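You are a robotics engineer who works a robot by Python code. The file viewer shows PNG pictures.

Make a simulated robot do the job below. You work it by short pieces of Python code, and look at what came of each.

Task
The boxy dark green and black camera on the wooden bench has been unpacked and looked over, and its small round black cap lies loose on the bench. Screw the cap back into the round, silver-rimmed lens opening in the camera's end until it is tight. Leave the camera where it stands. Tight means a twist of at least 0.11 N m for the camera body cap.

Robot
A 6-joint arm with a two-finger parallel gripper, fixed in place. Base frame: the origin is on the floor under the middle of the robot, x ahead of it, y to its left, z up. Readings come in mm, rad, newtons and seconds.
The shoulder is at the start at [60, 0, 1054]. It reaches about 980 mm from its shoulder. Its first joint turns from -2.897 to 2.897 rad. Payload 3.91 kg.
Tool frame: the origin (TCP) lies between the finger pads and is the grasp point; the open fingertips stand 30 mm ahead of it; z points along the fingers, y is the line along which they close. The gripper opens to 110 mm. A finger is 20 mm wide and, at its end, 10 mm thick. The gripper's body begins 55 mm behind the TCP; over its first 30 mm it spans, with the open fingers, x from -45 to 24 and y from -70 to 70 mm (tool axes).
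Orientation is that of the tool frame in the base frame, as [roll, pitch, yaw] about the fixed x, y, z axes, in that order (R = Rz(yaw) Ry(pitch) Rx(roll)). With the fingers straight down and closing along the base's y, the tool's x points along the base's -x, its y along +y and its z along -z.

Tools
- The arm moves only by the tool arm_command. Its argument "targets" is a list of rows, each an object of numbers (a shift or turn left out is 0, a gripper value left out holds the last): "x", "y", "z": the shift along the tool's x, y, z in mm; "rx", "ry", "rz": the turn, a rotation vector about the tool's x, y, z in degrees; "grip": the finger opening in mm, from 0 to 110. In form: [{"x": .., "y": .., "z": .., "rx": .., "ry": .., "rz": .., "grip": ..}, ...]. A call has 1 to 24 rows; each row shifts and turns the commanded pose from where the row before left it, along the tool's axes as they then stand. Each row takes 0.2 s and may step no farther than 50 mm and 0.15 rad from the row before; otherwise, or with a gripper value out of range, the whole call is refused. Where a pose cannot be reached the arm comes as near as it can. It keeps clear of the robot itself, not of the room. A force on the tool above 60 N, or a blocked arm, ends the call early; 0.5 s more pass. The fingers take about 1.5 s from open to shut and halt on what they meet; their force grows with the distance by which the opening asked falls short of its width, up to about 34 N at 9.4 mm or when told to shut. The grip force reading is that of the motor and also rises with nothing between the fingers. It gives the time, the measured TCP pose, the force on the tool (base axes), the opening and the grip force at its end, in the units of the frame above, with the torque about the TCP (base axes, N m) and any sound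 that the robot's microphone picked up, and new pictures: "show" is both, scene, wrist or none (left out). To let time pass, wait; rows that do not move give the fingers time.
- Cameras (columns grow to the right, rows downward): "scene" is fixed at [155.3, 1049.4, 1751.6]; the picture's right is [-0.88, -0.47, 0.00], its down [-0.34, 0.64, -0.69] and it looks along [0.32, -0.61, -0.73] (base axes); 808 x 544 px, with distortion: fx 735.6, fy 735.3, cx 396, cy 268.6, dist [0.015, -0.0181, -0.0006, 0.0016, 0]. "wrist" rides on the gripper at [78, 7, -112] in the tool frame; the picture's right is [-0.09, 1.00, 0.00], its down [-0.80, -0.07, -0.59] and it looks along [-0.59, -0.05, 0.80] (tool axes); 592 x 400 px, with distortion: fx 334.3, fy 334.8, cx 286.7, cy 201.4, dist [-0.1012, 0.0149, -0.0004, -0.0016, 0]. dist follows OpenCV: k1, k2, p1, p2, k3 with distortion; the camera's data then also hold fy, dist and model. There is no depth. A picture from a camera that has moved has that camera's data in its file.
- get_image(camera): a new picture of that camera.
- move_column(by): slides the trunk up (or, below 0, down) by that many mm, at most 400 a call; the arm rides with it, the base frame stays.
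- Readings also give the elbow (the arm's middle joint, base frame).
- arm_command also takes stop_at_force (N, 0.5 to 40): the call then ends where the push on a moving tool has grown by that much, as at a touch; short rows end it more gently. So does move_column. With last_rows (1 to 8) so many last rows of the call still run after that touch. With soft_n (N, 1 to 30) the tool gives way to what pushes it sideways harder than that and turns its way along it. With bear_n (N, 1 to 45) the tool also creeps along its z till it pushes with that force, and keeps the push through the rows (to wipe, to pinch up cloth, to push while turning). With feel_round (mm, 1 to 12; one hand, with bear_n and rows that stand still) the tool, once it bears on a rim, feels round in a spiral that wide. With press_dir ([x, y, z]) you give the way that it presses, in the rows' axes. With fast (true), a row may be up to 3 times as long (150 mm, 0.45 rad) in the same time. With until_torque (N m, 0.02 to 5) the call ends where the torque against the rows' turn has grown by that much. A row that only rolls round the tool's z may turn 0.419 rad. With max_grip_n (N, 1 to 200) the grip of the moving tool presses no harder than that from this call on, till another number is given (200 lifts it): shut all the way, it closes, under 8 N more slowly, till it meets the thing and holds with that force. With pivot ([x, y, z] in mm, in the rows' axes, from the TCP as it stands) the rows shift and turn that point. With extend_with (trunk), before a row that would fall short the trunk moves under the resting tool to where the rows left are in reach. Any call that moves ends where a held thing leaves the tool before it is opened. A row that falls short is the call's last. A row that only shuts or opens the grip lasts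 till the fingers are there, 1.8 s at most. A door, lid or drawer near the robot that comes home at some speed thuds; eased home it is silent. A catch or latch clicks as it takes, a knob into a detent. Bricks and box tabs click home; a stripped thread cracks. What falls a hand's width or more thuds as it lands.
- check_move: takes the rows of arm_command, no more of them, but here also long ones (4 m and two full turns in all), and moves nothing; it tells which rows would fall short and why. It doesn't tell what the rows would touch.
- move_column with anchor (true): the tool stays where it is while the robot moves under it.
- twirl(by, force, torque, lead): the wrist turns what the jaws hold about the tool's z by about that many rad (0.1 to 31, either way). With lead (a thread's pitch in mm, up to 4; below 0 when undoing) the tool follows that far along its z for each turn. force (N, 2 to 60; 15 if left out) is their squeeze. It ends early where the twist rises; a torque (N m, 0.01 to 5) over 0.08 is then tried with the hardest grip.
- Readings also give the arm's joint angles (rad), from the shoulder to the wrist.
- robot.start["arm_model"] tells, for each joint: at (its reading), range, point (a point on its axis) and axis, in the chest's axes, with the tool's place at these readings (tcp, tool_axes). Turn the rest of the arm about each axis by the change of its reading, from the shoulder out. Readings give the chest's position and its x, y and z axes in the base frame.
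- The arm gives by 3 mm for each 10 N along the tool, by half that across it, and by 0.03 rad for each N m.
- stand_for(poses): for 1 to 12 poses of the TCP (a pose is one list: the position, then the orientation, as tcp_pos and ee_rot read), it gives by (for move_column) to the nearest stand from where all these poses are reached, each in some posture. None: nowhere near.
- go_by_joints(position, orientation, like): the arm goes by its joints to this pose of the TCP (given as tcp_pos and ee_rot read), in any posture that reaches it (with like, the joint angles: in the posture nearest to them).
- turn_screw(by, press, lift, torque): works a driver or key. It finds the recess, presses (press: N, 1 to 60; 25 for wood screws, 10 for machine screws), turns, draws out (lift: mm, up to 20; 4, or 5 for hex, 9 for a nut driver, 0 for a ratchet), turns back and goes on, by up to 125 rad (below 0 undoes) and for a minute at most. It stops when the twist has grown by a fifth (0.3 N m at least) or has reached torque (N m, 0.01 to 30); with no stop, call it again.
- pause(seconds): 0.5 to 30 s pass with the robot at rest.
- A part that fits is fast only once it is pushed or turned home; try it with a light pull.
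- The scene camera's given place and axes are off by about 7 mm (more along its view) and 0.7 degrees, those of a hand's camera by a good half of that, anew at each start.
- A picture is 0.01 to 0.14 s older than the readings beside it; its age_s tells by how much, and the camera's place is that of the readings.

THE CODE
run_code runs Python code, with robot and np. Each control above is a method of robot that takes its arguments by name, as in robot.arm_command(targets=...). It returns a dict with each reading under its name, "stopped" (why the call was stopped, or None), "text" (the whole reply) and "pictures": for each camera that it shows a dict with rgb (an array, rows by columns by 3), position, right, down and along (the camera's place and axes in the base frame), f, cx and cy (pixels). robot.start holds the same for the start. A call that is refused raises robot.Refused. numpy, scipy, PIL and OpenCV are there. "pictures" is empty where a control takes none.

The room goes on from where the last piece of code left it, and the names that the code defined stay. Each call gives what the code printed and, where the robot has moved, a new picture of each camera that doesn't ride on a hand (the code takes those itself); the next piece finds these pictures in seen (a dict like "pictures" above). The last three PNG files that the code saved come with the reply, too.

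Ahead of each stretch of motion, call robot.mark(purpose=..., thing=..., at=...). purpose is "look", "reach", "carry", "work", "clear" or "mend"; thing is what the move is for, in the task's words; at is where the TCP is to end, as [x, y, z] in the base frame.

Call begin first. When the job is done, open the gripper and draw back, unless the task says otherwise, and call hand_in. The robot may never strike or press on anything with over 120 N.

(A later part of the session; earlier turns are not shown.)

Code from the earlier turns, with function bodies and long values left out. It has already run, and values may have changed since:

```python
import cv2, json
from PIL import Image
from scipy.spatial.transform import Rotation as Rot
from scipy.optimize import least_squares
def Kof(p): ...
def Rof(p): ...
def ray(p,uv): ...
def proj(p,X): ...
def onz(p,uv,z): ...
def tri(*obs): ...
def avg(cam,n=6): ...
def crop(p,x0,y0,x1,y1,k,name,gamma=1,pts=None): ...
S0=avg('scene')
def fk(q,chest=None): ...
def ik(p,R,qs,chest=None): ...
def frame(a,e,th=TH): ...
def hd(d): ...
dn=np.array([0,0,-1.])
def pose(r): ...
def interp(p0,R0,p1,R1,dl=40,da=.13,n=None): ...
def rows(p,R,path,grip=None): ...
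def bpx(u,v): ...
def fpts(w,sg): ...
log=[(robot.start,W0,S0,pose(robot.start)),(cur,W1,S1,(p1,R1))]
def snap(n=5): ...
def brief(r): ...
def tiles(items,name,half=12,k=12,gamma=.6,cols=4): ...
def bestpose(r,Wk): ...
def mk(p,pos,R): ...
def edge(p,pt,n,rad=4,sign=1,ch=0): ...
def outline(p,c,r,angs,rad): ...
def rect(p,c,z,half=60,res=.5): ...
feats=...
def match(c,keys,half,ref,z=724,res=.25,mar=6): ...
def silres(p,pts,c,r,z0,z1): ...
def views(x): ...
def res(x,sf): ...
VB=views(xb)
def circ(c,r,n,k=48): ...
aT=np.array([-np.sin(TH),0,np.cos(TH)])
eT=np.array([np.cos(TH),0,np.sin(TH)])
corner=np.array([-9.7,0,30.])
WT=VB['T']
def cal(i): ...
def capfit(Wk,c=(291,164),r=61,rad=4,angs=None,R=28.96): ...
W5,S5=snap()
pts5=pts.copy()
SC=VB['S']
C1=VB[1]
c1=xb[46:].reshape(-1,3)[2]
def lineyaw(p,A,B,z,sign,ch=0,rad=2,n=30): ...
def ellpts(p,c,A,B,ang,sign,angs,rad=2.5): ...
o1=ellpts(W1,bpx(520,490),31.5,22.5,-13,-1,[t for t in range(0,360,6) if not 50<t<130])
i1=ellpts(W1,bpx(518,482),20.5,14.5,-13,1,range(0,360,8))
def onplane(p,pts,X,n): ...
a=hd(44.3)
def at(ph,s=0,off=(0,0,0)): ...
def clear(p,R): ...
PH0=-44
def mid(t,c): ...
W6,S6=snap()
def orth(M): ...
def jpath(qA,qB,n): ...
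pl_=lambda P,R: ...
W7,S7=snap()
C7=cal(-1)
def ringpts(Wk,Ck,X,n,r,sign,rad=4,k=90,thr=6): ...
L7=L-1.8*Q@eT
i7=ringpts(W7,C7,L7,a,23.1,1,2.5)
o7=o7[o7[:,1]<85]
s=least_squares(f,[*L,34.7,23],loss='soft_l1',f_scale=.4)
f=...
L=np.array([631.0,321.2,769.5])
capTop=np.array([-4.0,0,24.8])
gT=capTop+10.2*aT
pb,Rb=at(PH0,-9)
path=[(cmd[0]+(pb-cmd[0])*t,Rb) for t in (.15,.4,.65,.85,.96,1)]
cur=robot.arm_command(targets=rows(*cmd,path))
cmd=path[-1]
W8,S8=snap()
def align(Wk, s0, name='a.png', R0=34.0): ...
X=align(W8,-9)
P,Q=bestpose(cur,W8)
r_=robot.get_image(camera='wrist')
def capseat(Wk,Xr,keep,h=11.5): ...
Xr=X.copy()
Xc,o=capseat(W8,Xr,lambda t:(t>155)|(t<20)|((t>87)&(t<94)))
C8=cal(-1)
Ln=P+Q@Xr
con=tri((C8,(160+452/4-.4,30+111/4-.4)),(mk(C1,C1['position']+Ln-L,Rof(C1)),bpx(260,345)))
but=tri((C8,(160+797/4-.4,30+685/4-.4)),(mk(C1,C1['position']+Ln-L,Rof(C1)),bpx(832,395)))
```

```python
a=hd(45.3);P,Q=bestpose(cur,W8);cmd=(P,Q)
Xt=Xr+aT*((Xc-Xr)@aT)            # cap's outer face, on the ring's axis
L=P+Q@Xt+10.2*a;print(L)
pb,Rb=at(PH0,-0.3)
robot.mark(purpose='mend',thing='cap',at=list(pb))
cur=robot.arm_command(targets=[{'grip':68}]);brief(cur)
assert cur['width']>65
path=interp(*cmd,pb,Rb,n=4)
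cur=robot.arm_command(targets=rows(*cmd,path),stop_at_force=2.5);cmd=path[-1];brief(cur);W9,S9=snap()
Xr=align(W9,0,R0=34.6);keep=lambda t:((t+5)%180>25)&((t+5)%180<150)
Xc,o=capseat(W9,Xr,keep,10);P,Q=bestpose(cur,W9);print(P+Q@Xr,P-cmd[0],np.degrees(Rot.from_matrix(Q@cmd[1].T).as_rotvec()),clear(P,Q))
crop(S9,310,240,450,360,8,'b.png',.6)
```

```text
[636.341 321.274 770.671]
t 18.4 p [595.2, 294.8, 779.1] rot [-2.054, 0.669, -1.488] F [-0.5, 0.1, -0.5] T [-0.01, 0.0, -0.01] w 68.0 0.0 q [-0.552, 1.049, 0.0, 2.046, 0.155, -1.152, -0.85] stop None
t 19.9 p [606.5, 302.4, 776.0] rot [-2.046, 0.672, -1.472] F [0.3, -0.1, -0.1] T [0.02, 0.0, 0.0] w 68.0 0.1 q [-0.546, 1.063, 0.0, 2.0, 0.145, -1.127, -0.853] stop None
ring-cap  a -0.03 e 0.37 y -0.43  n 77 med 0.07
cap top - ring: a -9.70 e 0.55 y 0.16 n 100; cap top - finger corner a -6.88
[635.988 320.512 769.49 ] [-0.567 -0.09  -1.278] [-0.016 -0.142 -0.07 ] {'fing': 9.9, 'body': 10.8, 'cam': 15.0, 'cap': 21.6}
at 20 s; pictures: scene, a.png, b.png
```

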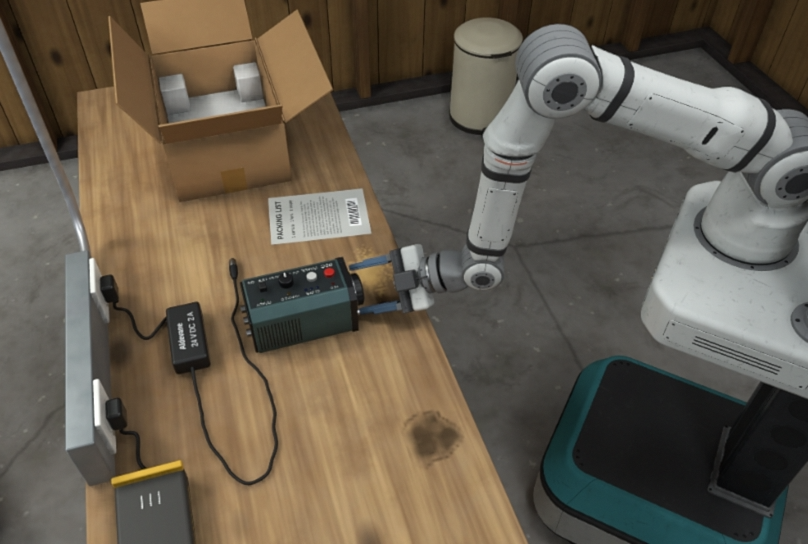

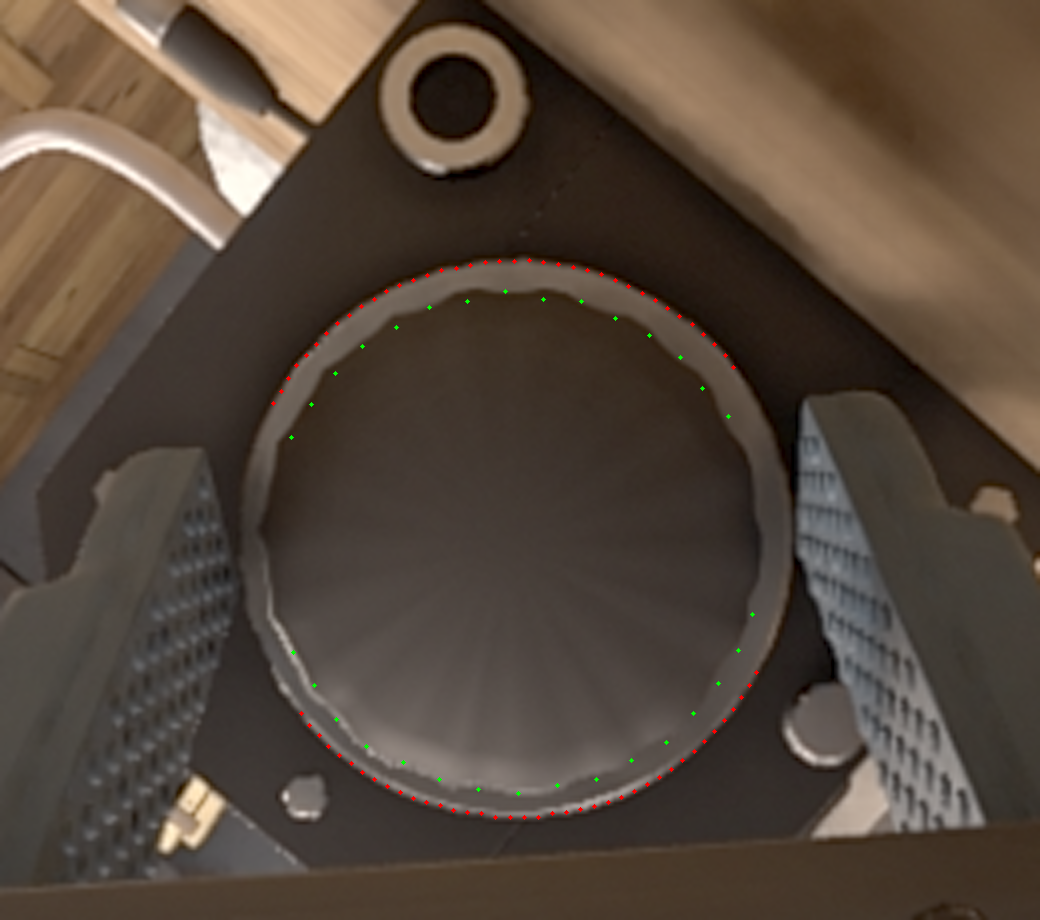

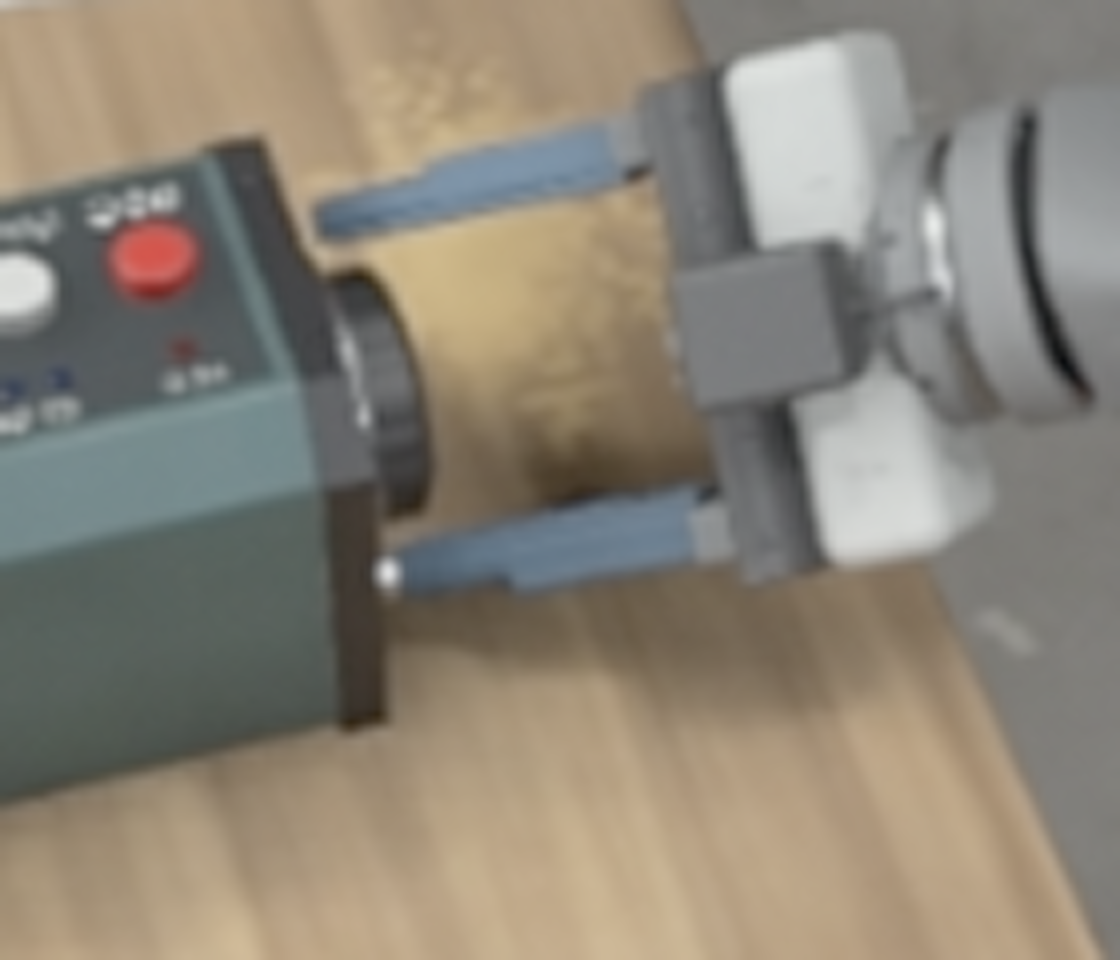

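```python
def ribs(Wk,X):
    o=ringpts(Wk,WT,X,aT,28.96,1,2.5,360,3);d=onplane(WT,o,X,aT)-X;t=np.arctan2(d[:,1],d@eT);r=np.linalg.norm(d,axis=1)-28.96
    m=(np.abs(np.sin(t))<.88)&(np.abs(r)<1.2);z=np.mean((r[m]-r[m].mean())*np.exp(18j*t[m]));return round(np.degrees(np.angle(z))/18,1),round(abs(z),2)
def phi(r):
    e=pose(r)[1]@eT;return np.degrees(np.arctan2(np.cross(dn,e)@a,dn@e))
def twist(r):
    P,Q=pose(r);F=np.array(r.get('mean force',r['wrist_force']));return round(float((np.array(r['wrist_torque'])-np.cross(Q@gT/1000,F))@a),3)
def state(name='a.png'):
    Wk,Sk=snap();Xr=align(Wk,0,name,R0=34.6);Xc,o=capseat(Wk,Xr,keep,10);P,Q=bestpose(cur,Wk)
    print('phi %.1f'%phi(cur),'twist',twist(cur),'ribs',ribs(Wk,Xc),'ring at',P+Q@Xr,clear(P,Q));return Xr
def turnrows(deg,n,shift=(0,0,0)):
    rv=aT*deg/n;out=[]
    for k in range(n):
        d=Rot.from_rotvec(-np.radians(rv)*k).apply(np.array(shift,float)/n)
        out.append(dict(zip(['x','y','z','rx','ry','rz'],map(float,[*d,*rv]))))
    return out
print(ribs(W9,Xc))
piv=[float(v) for v in gT+.5*eT]
robot.mark(purpose='work',thing='cap',at=list(at(44)[0]))
cur=robot.arm_command(targets=[{'grip':0}],max_grip_n=8);brief(cur);Xr=state('a.png')
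assert 54<cur['width']<60
cur=robot.arm_command(targets=turnrows(88,18),pivot=piv,until_torque=.13);print(cur['text']);Xr=state('b.png')
crop(log[-1][2],310,220,450,340,8,'c.png',.6)
```

```text
(np.float64(-3.5), np.float64(0.15))
t 21.2 p [608.6, 302.4, 776.2] rot [-2.043, 0.672, -1.463] F [2.5, -1.6, -0.1] T [0.0, -0.02, -0.05] w 56.7 7.9 q [-0.543, 1.063, 0.0, 1.998, 0.133, -1.127, -0.853] stop None
ring-cap  a -0.25 e -0.01 y -0.16  n 77 med 0.06
cap top - ring: a -9.91 e 0.47 y 0.25 n 103; cap top - finger corner a -7.32
phi -44.2 twist -0.009 ribs (np.float64(-3.9), np.float64(0.15)) ring at [636.372 321.405 769.714] {'fing': 10.0, 'body': 10.8, 'cam': 14.9, 'cap': 21.7}
time: 24.6
tcp_pos: [613.7, 295.5, 777.8]
ee_rot: [2.485, 0.937, -2.901]
wrist_force: [-1.5, 0.4, 1.4]
wrist_torque: [-0.05, 0.05, -0.07]
width: 57.1
gripper_force: 6.0
joint angles: [-0.3, 1.03, 0.0, 1.895, -0.799, -0.925, 0.599]
elbow: [406.0, 107.0, 1225.7]
joints allow a turn about the tool's z of: [2.269, -3.491]
trunk travel left (down, up): [-479.0, 131.0]
chest position: [0.6, -0.7, 1053.4]
chest axes: [[1.0, 0.0, -0.0002], [0.0, 1.0, 0.0], [0.0002, 0.0, 1.0]]
stopped in row 15: the torque grew by the amount asked; the commanded pose is now the measured one
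ring-cap  a 0.61 e -0.27 y 0.02  n 77 med 0.09
cap top - ring: a -9.77 e 0.38 y -0.38 n 117; cap top - finger corner a -6.32
phi 21.2 twist -0.016 ribs (np.float64(7.4), np.float64(0.13)) ring at [635.976 321.814 769.639] {'fing': 21.1, 'body': 38.4, 'cam': 22.9, 'cap': 21.4}
at 25 s; pictures: scene, a.png, b.png, c.png
```

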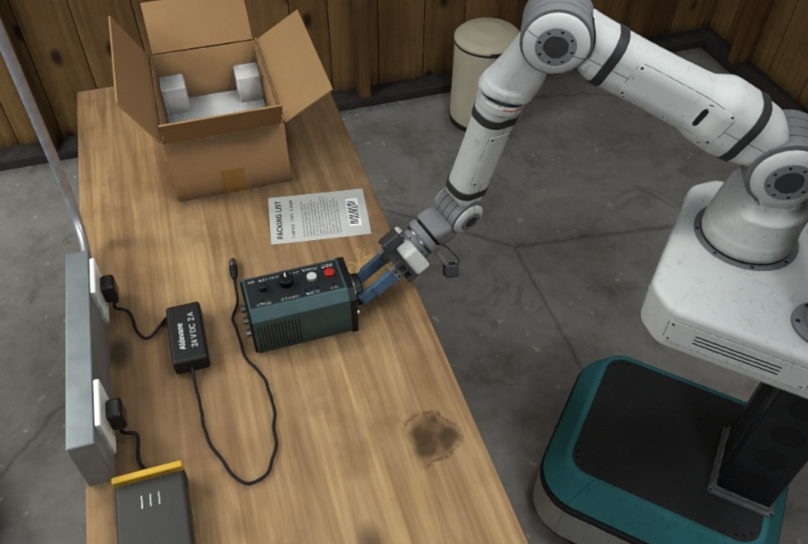

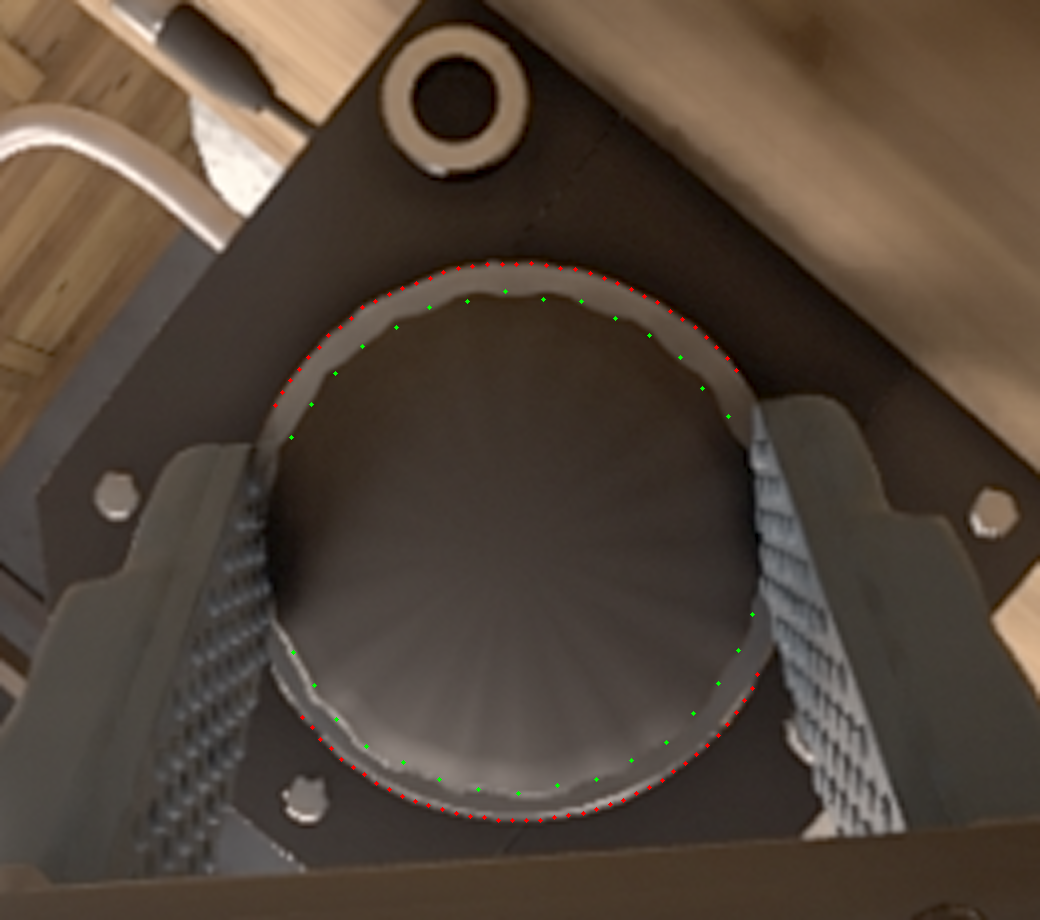

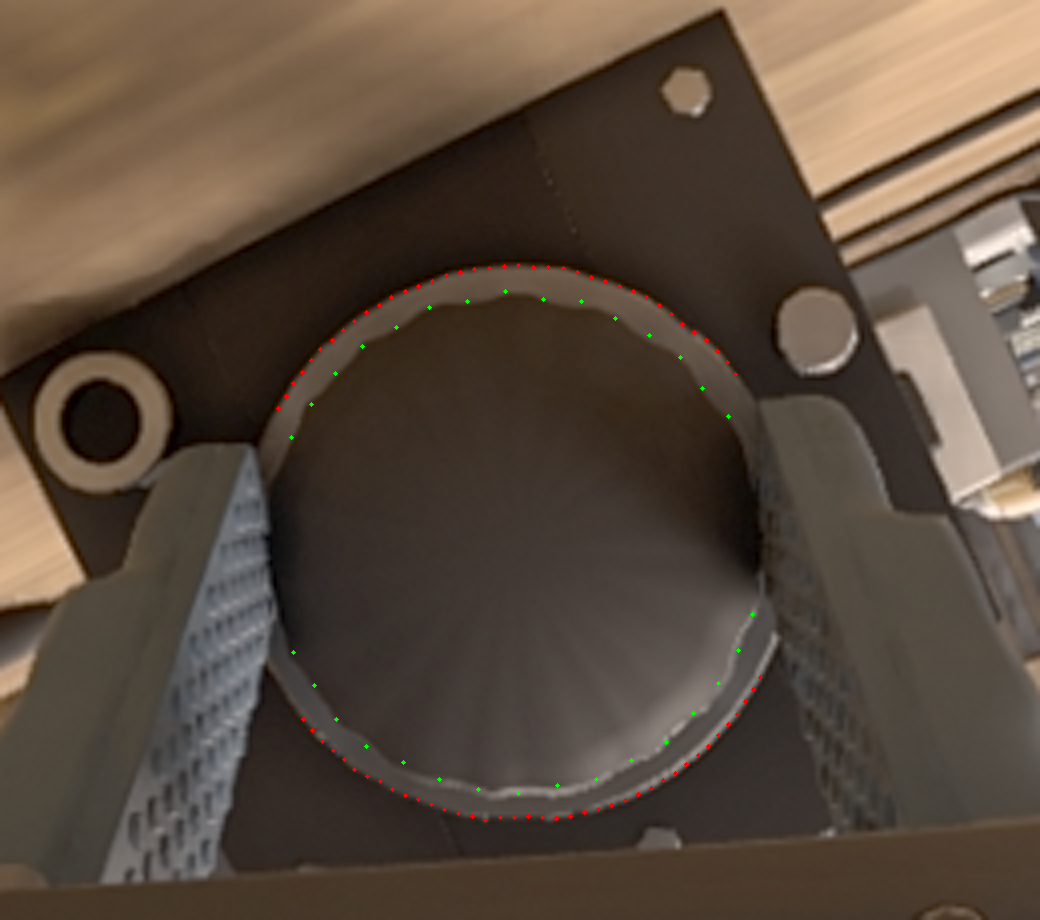

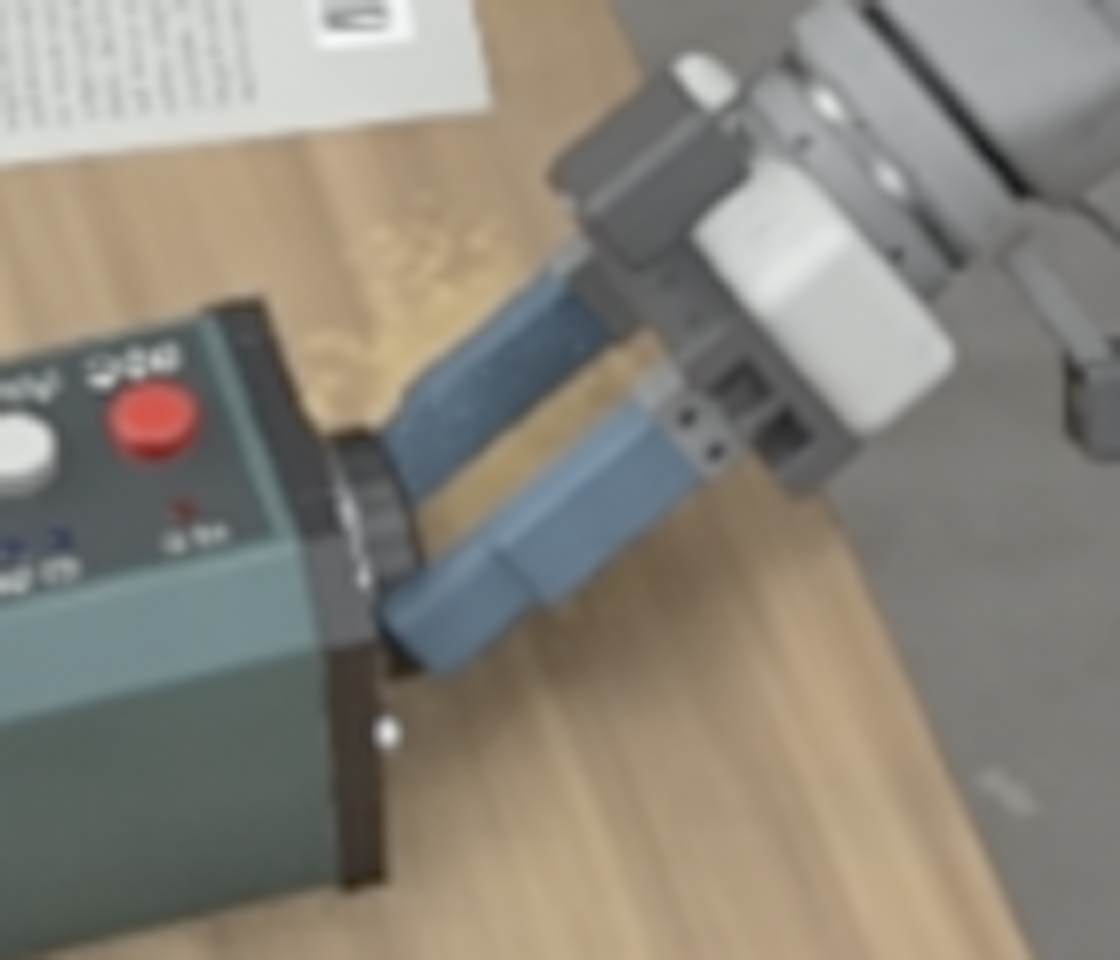

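```python
cur=robot.arm_command(targets=turnrows(7,4,.6*aT)+[{},{},{}],pivot=piv,until_torque=.2);print(cur['text']);Xr=state('b.png')
```

```text
time: 26.1
tcp_pos: [614.5, 294.2, 777.4]
ee_rot: [2.362, 0.887, -2.998]
wrist_force: [0.7, 0.2, 1.8]
wrist_torque: [0.08, 0.01, 0.04]
width: 57.1
gripper_force: 6.1
joint angles: [-0.284, 1.044, 0.0, 1.876, -0.862, -0.953, 0.707]
elbow: [412.5, 102.1, 1221.8]
joints allow a turn about the tool's z of: [2.269, -3.665]
trunk travel left (down, up): [-479.0, 131.0]
chest position: [0.6, -0.7, 1053.4]
chest axes: [[1.0, 0.0, -0.0001], [0.0, 1.0, 0.0], [0.0001, 0.0, 1.0]]
stopped in row 4: the torque grew by the amount asked; the commanded pose is now the measured one
ring-cap  a 0.54 e -0.66 y 0.04  n 78 med 0.06
cap top - ring: a -9.67 e 0.36 y -0.40 n 121; cap top - finger corner a -6.28
phi 26.4 twist 0.059 ribs (np.float64(6.4), np.float64(0.13)) ring at [636.11  320.84  769.787] {'fing': 17.9, 'body': 31.6, 'cam': 22.6, 'cap': 21.2}
at 26 s; pictures: scene, b.png
```

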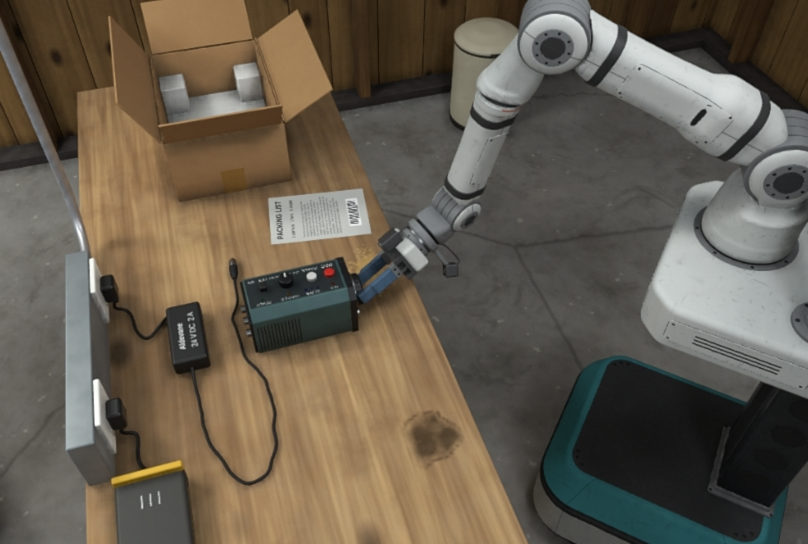

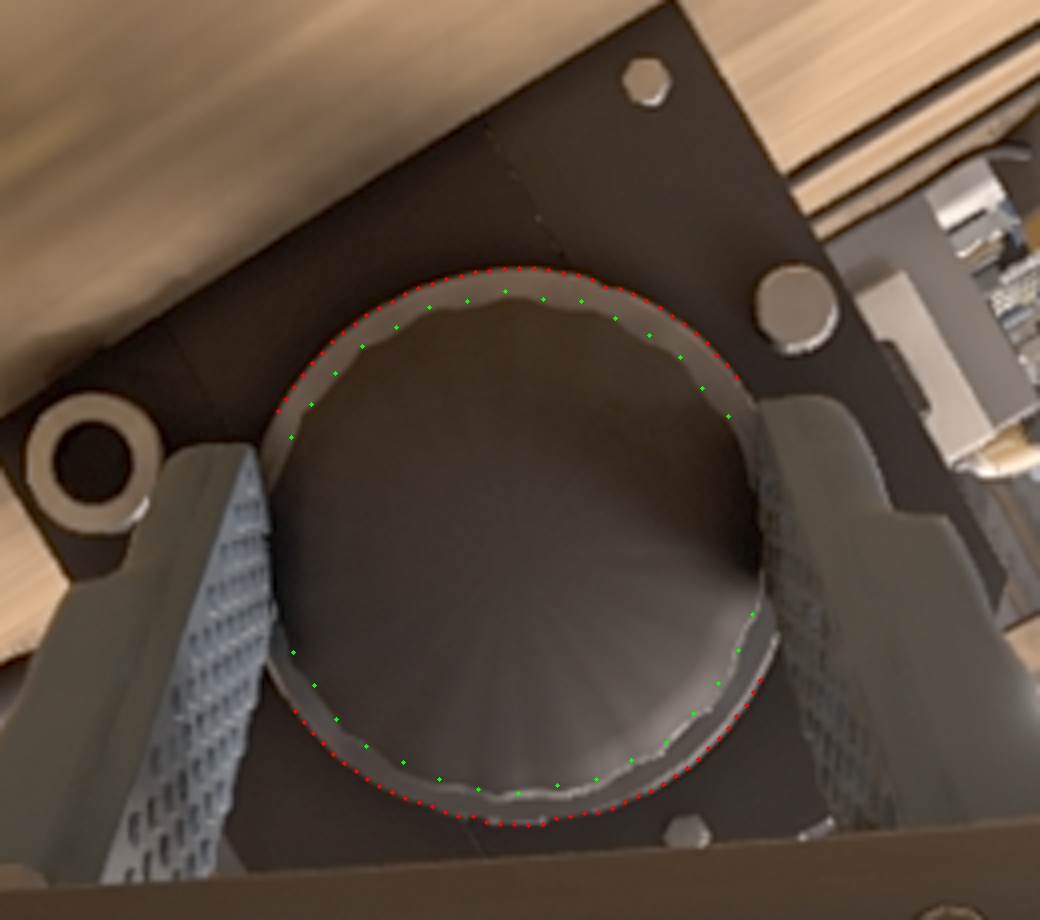

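```python
Sn=avg('scene',10);Lr=np.array([636.1,321.1,769.7])
def scenefit(Sx,Lr,sel=None,name=None):
    X=Lr-10.2*a
    Pp=proj(SC,circ(X,29,a,72));cc=proj(SC,X)[0];Tn=np.roll(Pp,-1,0)-np.roll(Pp,1,0);N=np.c_[Tn[:,1],-Tn[:,0]];N*=np.sign(((Pp-cc)*N).sum(1))[:,None];N/=np.linalg.norm(N,axis=1)[:,None]
    out=proj(SC,X-a)[0]-cc;out/=np.linalg.norm(out)
    pts=np.array([edge(Sx,p_,n_,2.5,1)[0] for p_,n_ in zip(Pp,N) if n_@out>-.0])
    lft=np.cross([0,0,1],a)
    def model(y):
        n=a+y[2]*lft+y[3]*np.array([0,0,1.]);return proj(SC,circ(X+y[0]*a+y[1]*np.array([0,0,1.]),29,n,720))
    def f(y):
        M=model(y).astype(np.float32);return np.array([cv2.pointPolygonTest(M,(float(u),float(v)),True) for u,v in pts])
    s=least_squares(f,[.01,.01,.001,.001],diff_step=None,x_scale=[1,1,.03,.03],jac=lambda y:np.array([(f(y+h)-f(y-h))/(2*h.sum()) for h in np.diag([.1,.1,.003,.003])]).T)
    print('depth,dz',s.x[:2],'tilt deg',np.degrees(s.x[2:]),'sd',np.sqrt(np.diag(np.linalg.inv(s.jac.T@s.jac)))*max(s.fun.std(),.15)*[1,1,57,57])
    if name: crop(Sx,335,258,385,322,14,name,.5,[pts,proj(SC,circ(Lr,29,a,36)),proj(SC,circ(Lr,34.6,a,36))])
scenefit(S9,Lr,name='a.png');crop(S9,335,258,385,322,14,'b.png',.5);crop(Sn,335,258,385,322,14,'c.png',.5)
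print(ribs(W6,capTop),ribs(W5,capTop))
```

```text
depth,dz [-2.343 -0.081] tilt deg [3.166 3.79 ] sd [0.169 0.223 0.331 0.371]
(np.float64(4.1), np.float64(0.14)) (np.float64(4.0), np.float64(0.13))
at 26 s; pictures: a.png, b.png, c.png
```

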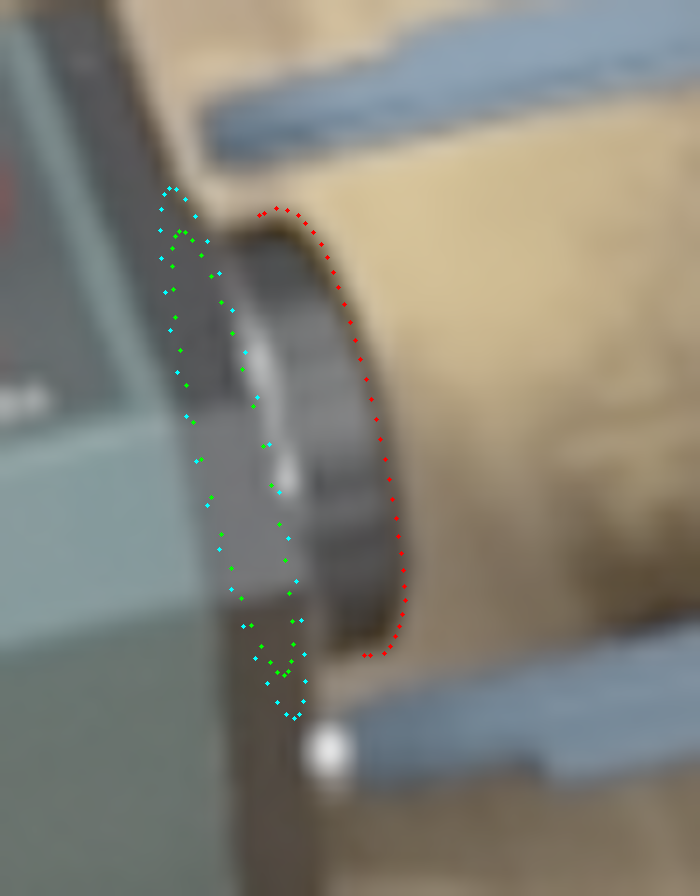

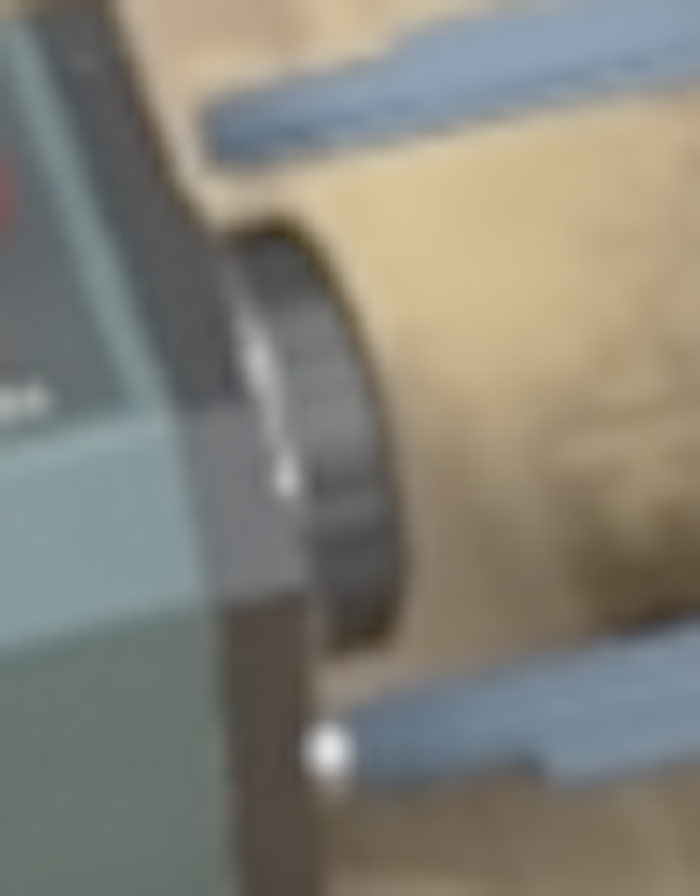

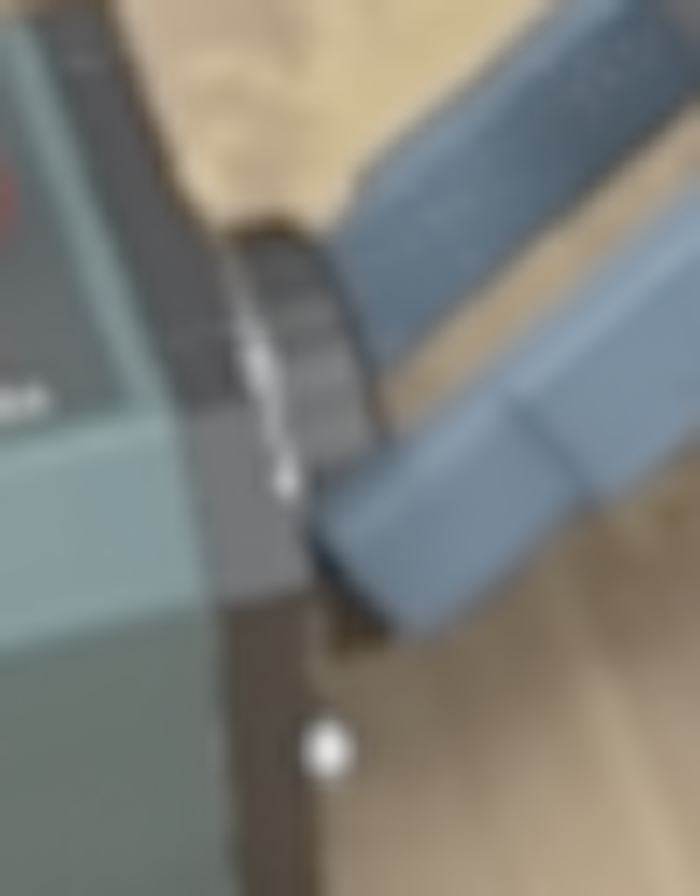

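```python
cur=robot.arm_command(targets=turnrows(3,3,.4*aT)+[{},{}],pivot=piv);print(cur['text']);Xr=state('b.png')
```

```text
time: 27.2
tcp_pos: [615.9, 293.3, 777.2]
ee_rot: [2.311, 0.856, -3.037]
wrist_force: [-0.2, 0.5, -1.0]
mean force: [-1.01, -0.13, -0.69]
wrist_torque: [-0.15, -0.12, 0.02]
width: 57.1
gripper_force: 5.9
joint angles: [-0.276, 1.047, 0.0, 1.866, -0.899, -0.962, 0.768]
elbow: [411.9, 98.5, 1221.6]
joints allow a turn about the tool's z of: [2.094, -3.665]
trunk travel left (down, up): [-479.0, 131.0]
chest position: [0.7, -0.6, 1053.4]
chest axes: [[1.0, 0.0, -0.0002], [0.0, 1.0, -0.0001], [0.0002, 0.0001, 1.0]]
ring-cap  a 0.47 e 0.15 y -0.02  n 77 med 0.05
cap top - ring: a -9.68 e 0.38 y -0.34 n 122; cap top - finger corner a -6.36
phi 28.9 twist -0.193 ribs (np.float64(4.0), np.float64(0.11)) ring at [636.229 321.372 769.664] {'fing': 17.2, 'body': 29.4, 'cam': 24.0, 'cap': 22.0}
at 27 s; pictures: scene, b.png
```

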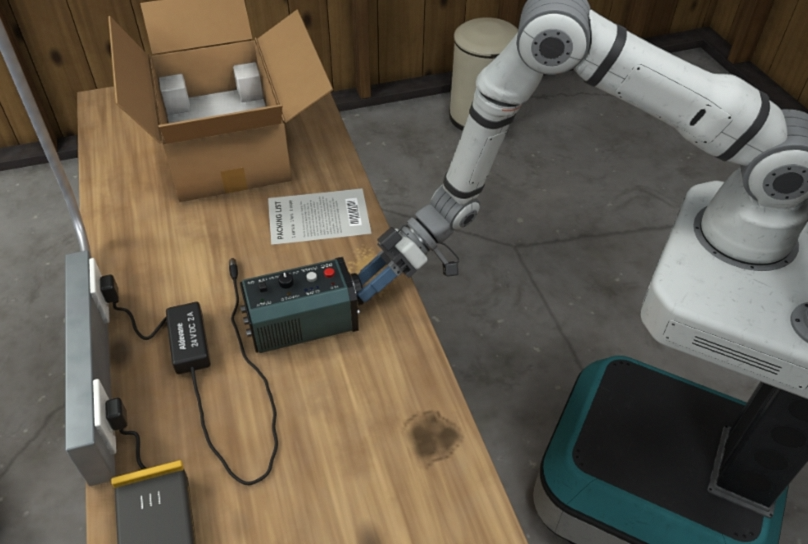

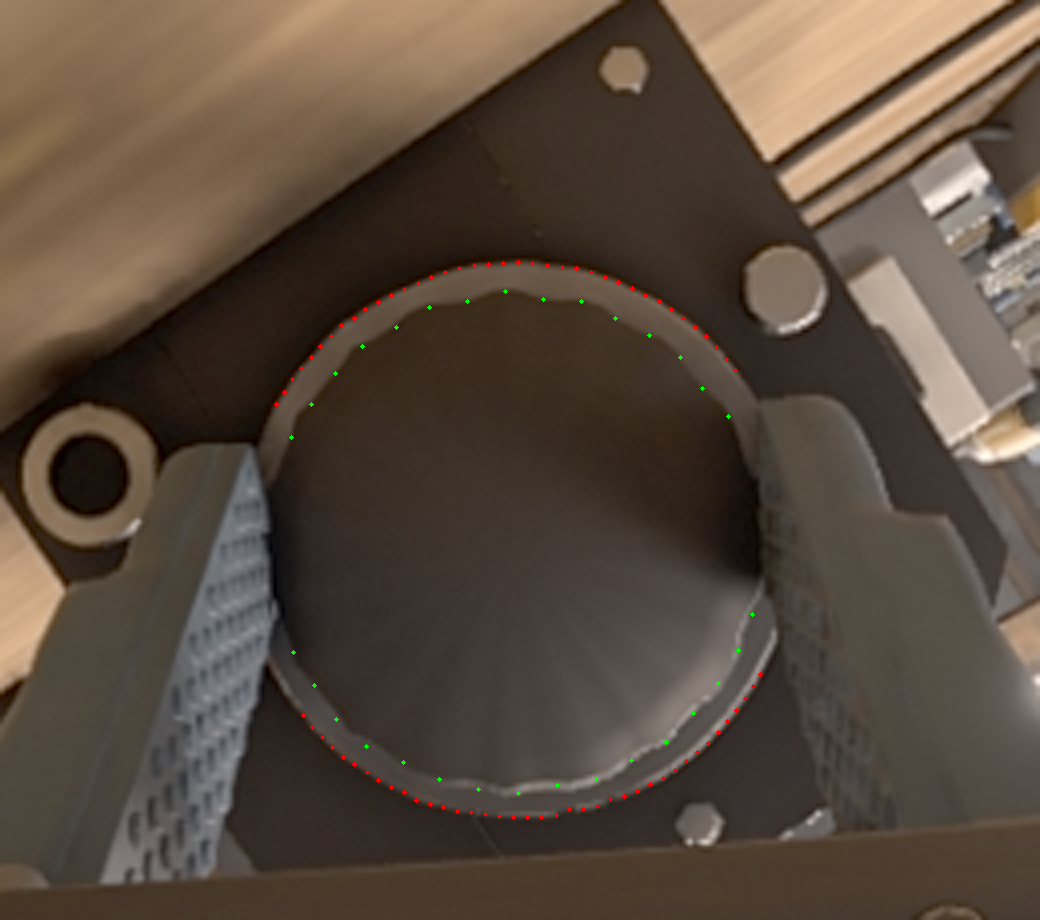

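```python
def arcfit(Sx,X,n0,lim):
    los=X-SC['position'];los/=np.linalg.norm(los);u=-(los-n0*(los@n0));u/=np.linalg.norm(u);v=np.cross(n0,u)
    t=np.radians(np.linspace(-lim,lim,41));cc=proj(SC,X)[0];out=proj(SC,X-n0)[0]-cc;k=np.linalg.norm(out);out/=k
    Pp=proj(SC,X+28.5*(np.cos(t)[:,None]*u+np.sin(t)[:,None]*v))
    res_=[]
    for ch in (0,1):
        d=np.array([(edge(Sx,p_+out,out,2.5,1,ch)[0]-p_)@out/k for p_ in Pp])
        c=np.linalg.lstsq(np.c_[np.ones(41),np.cos(t),np.sin(t)],d,rcond=None)[0];res_.append([c[0],*np.degrees(c[1:]/28.5)])
    return np.array(res_).mean(0)
P7,Q7=bestpose(log[7][0],W7)
for lim in (45,55,65):
    print(lim,'held',arcfit(S7,P7+Q7@capTop,Q7@aT,lim),'seated',arcfit(S9,Lr-10.2*a,a,lim))
Wn=avg('wrist',10)
crop(W7,210,85,370,245,6,'a.png',.55);crop(Wn,210,85,370,245,6,'b.png',.55)
```

```text
45 held [0.715 8.325 1.314] seated [3.204 6.391 0.077]
55 held [0.617 8.54  0.919] seated [2.601 7.709 0.171]
65 held [0.914 7.835 0.54 ] seated [2.399 8.143 0.168]
at 27 s; pictures: a.png, b.png
```

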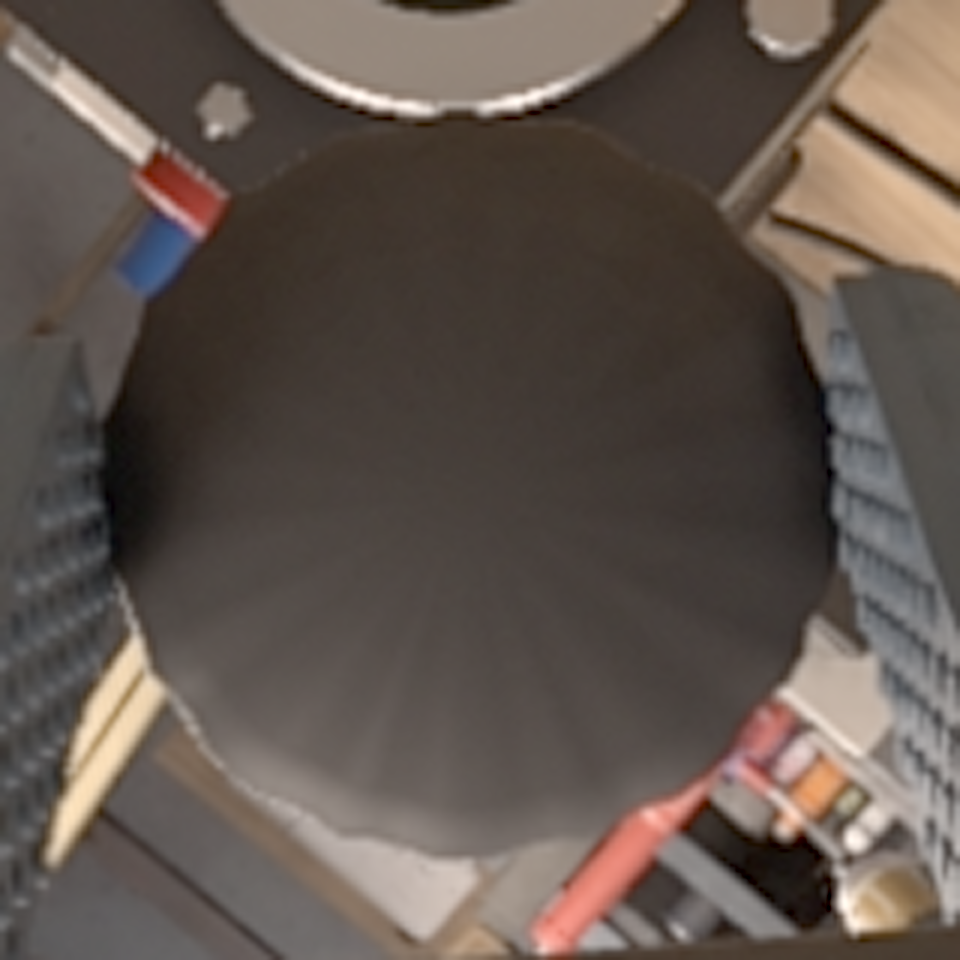

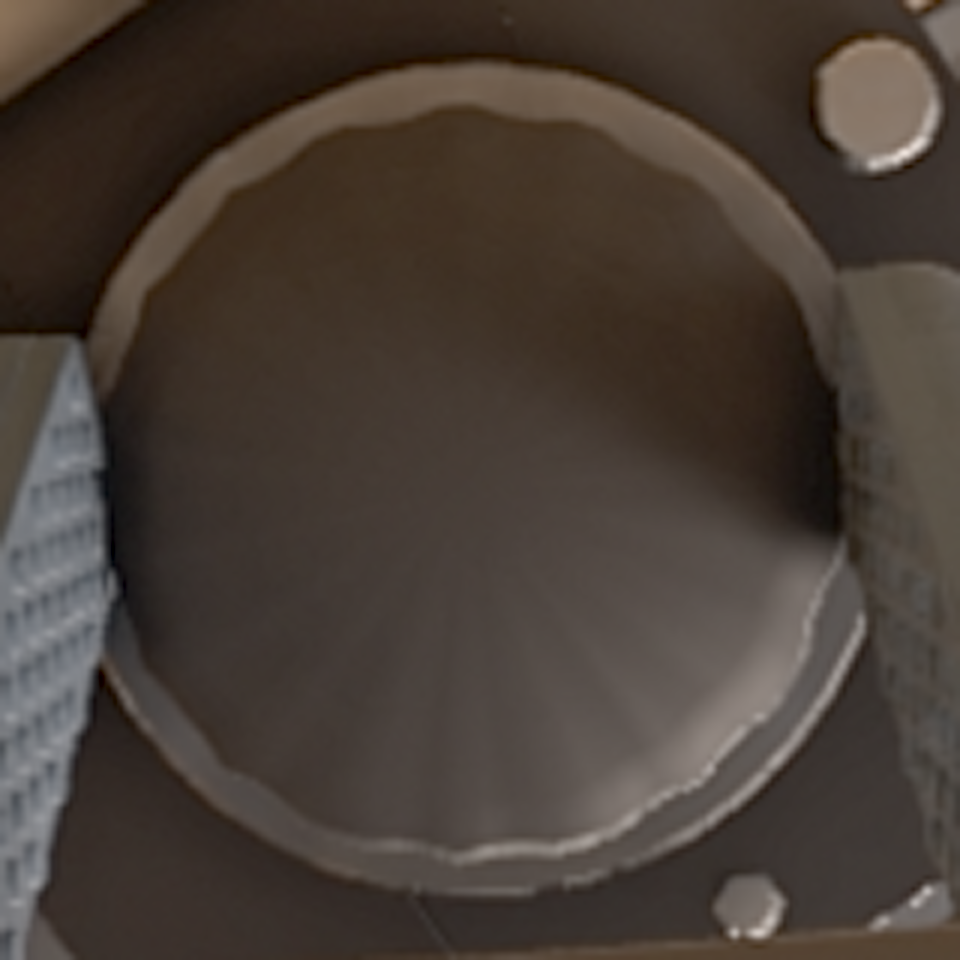

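```python
cur=robot.pause(seconds=.5);brief(cur);print('twist',twist(cur))
assert twist(cur)<-.125
P,Q=bestpose(log[-1][0],log[-1][1]);cmd=(P,Q);lft=np.cross([0,0,1],a)
pe=P-75*a+[0,0,100];Re=Rot.from_rotvec(lft*np.radians(25)).as_matrix()@Q
robot.mark(purpose='clear',thing='cap',at=list(pe))
cur=robot.arm_command(targets=[{'grip':68}]);brief(cur);assert cur['width']>66
Xr=state('a.png')
path=[(P-b*a+[0,0,h],Rot.from_rotvec(lft*np.radians(25*h/100)).as_matrix()@Q) for b,h in((6,0),(20,3),(38,15),(54,40),(66,68),(73,90),(75,100))]
T=rows(*cmd,path);T[3]['grip']=100
ck=robot.check_move(targets=T)['text'];print(ck);assert ck.startswith('every')
cur=robot.arm_command(targets=T);cmd=path[-1];print(cur['text']);We,Se=snap(8);Ce=cal(-1)
print(arcfit(Se,Lr-10.2*a,a,65),arcfit(S9,Lr-10.2*a,a,65))
u,v=proj(Ce,Lr)[0].astype(int);crop(We,max(u-100,0),max(v-85,0),u+100,v+85,6,'b.png',.55);crop(Se,220,230,420,370,6,'c.png',.7)
```

```text
t 27.7 p [615.9, 293.3, 777.2] rot [2.311, 0.856, -3.038] F [0.2, 0.2, -1.2] T [-0.12, -0.1, -0.01] w 57.1 5.7 q [-0.276, 1.047, 0.0, 1.866, -0.897, -0.962, 0.768] stop None
twist -0.155
t 28.8 p [615.5, 293.1, 776.7] rot [2.304, 0.856, -3.043] F [0.6, -0.3, -0.8] T [0.02, 0.0, -0.01] w 68.4 0.2 q [-0.276, 1.049, 0.0, 1.868, -0.895, -0.967, 0.768] stop None
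ring-cap  a 1.04 e -0.22 y 0.13  n 77 med 0.07
cap top - ring: a -9.79 e 0.37 y -0.40 n 122; cap top - finger corner a -5.91
phi 29.1 twist 0.016 ribs (np.float64(3.7), np.float64(0.13)) ring at [635.988 321.609 769.879] {'fing': 16.8, 'body': 28.7, 'cam': 23.4, 'cap': 21.8}
every row is in reach
time: 30.7
tcp_pos: [561.3, 242.0, 876.8]
ee_rot: [2.615, 0.491, -2.843]
wrist_force: [0.1, 0.9, 0.7]
wrist_torque: [-0.01, 0.02, 0.0]
width: 99.9
gripper_force: 0.0
joint angles: [-0.257, 0.646, 0.0, 2.044, -1.541, -0.545, 1.496]
elbow: [322.6, 67.3, 1350.1]
joints allow a turn about the tool's z of: [1.396, -4.538]
trunk travel left (down, up): [-479.0, 131.0]
chest position: [0.6, -0.7, 1053.4]
chest axes: [[1.0, 0.0, -0.0002], [0.0, 1.0, 0.0], [0.0002, 0.0, 1.0]]
[1.959 8.464 0.442] [2.399 8.143 0.168]
at 31 s; pictures: scene, a.png, b.png, c.png
```

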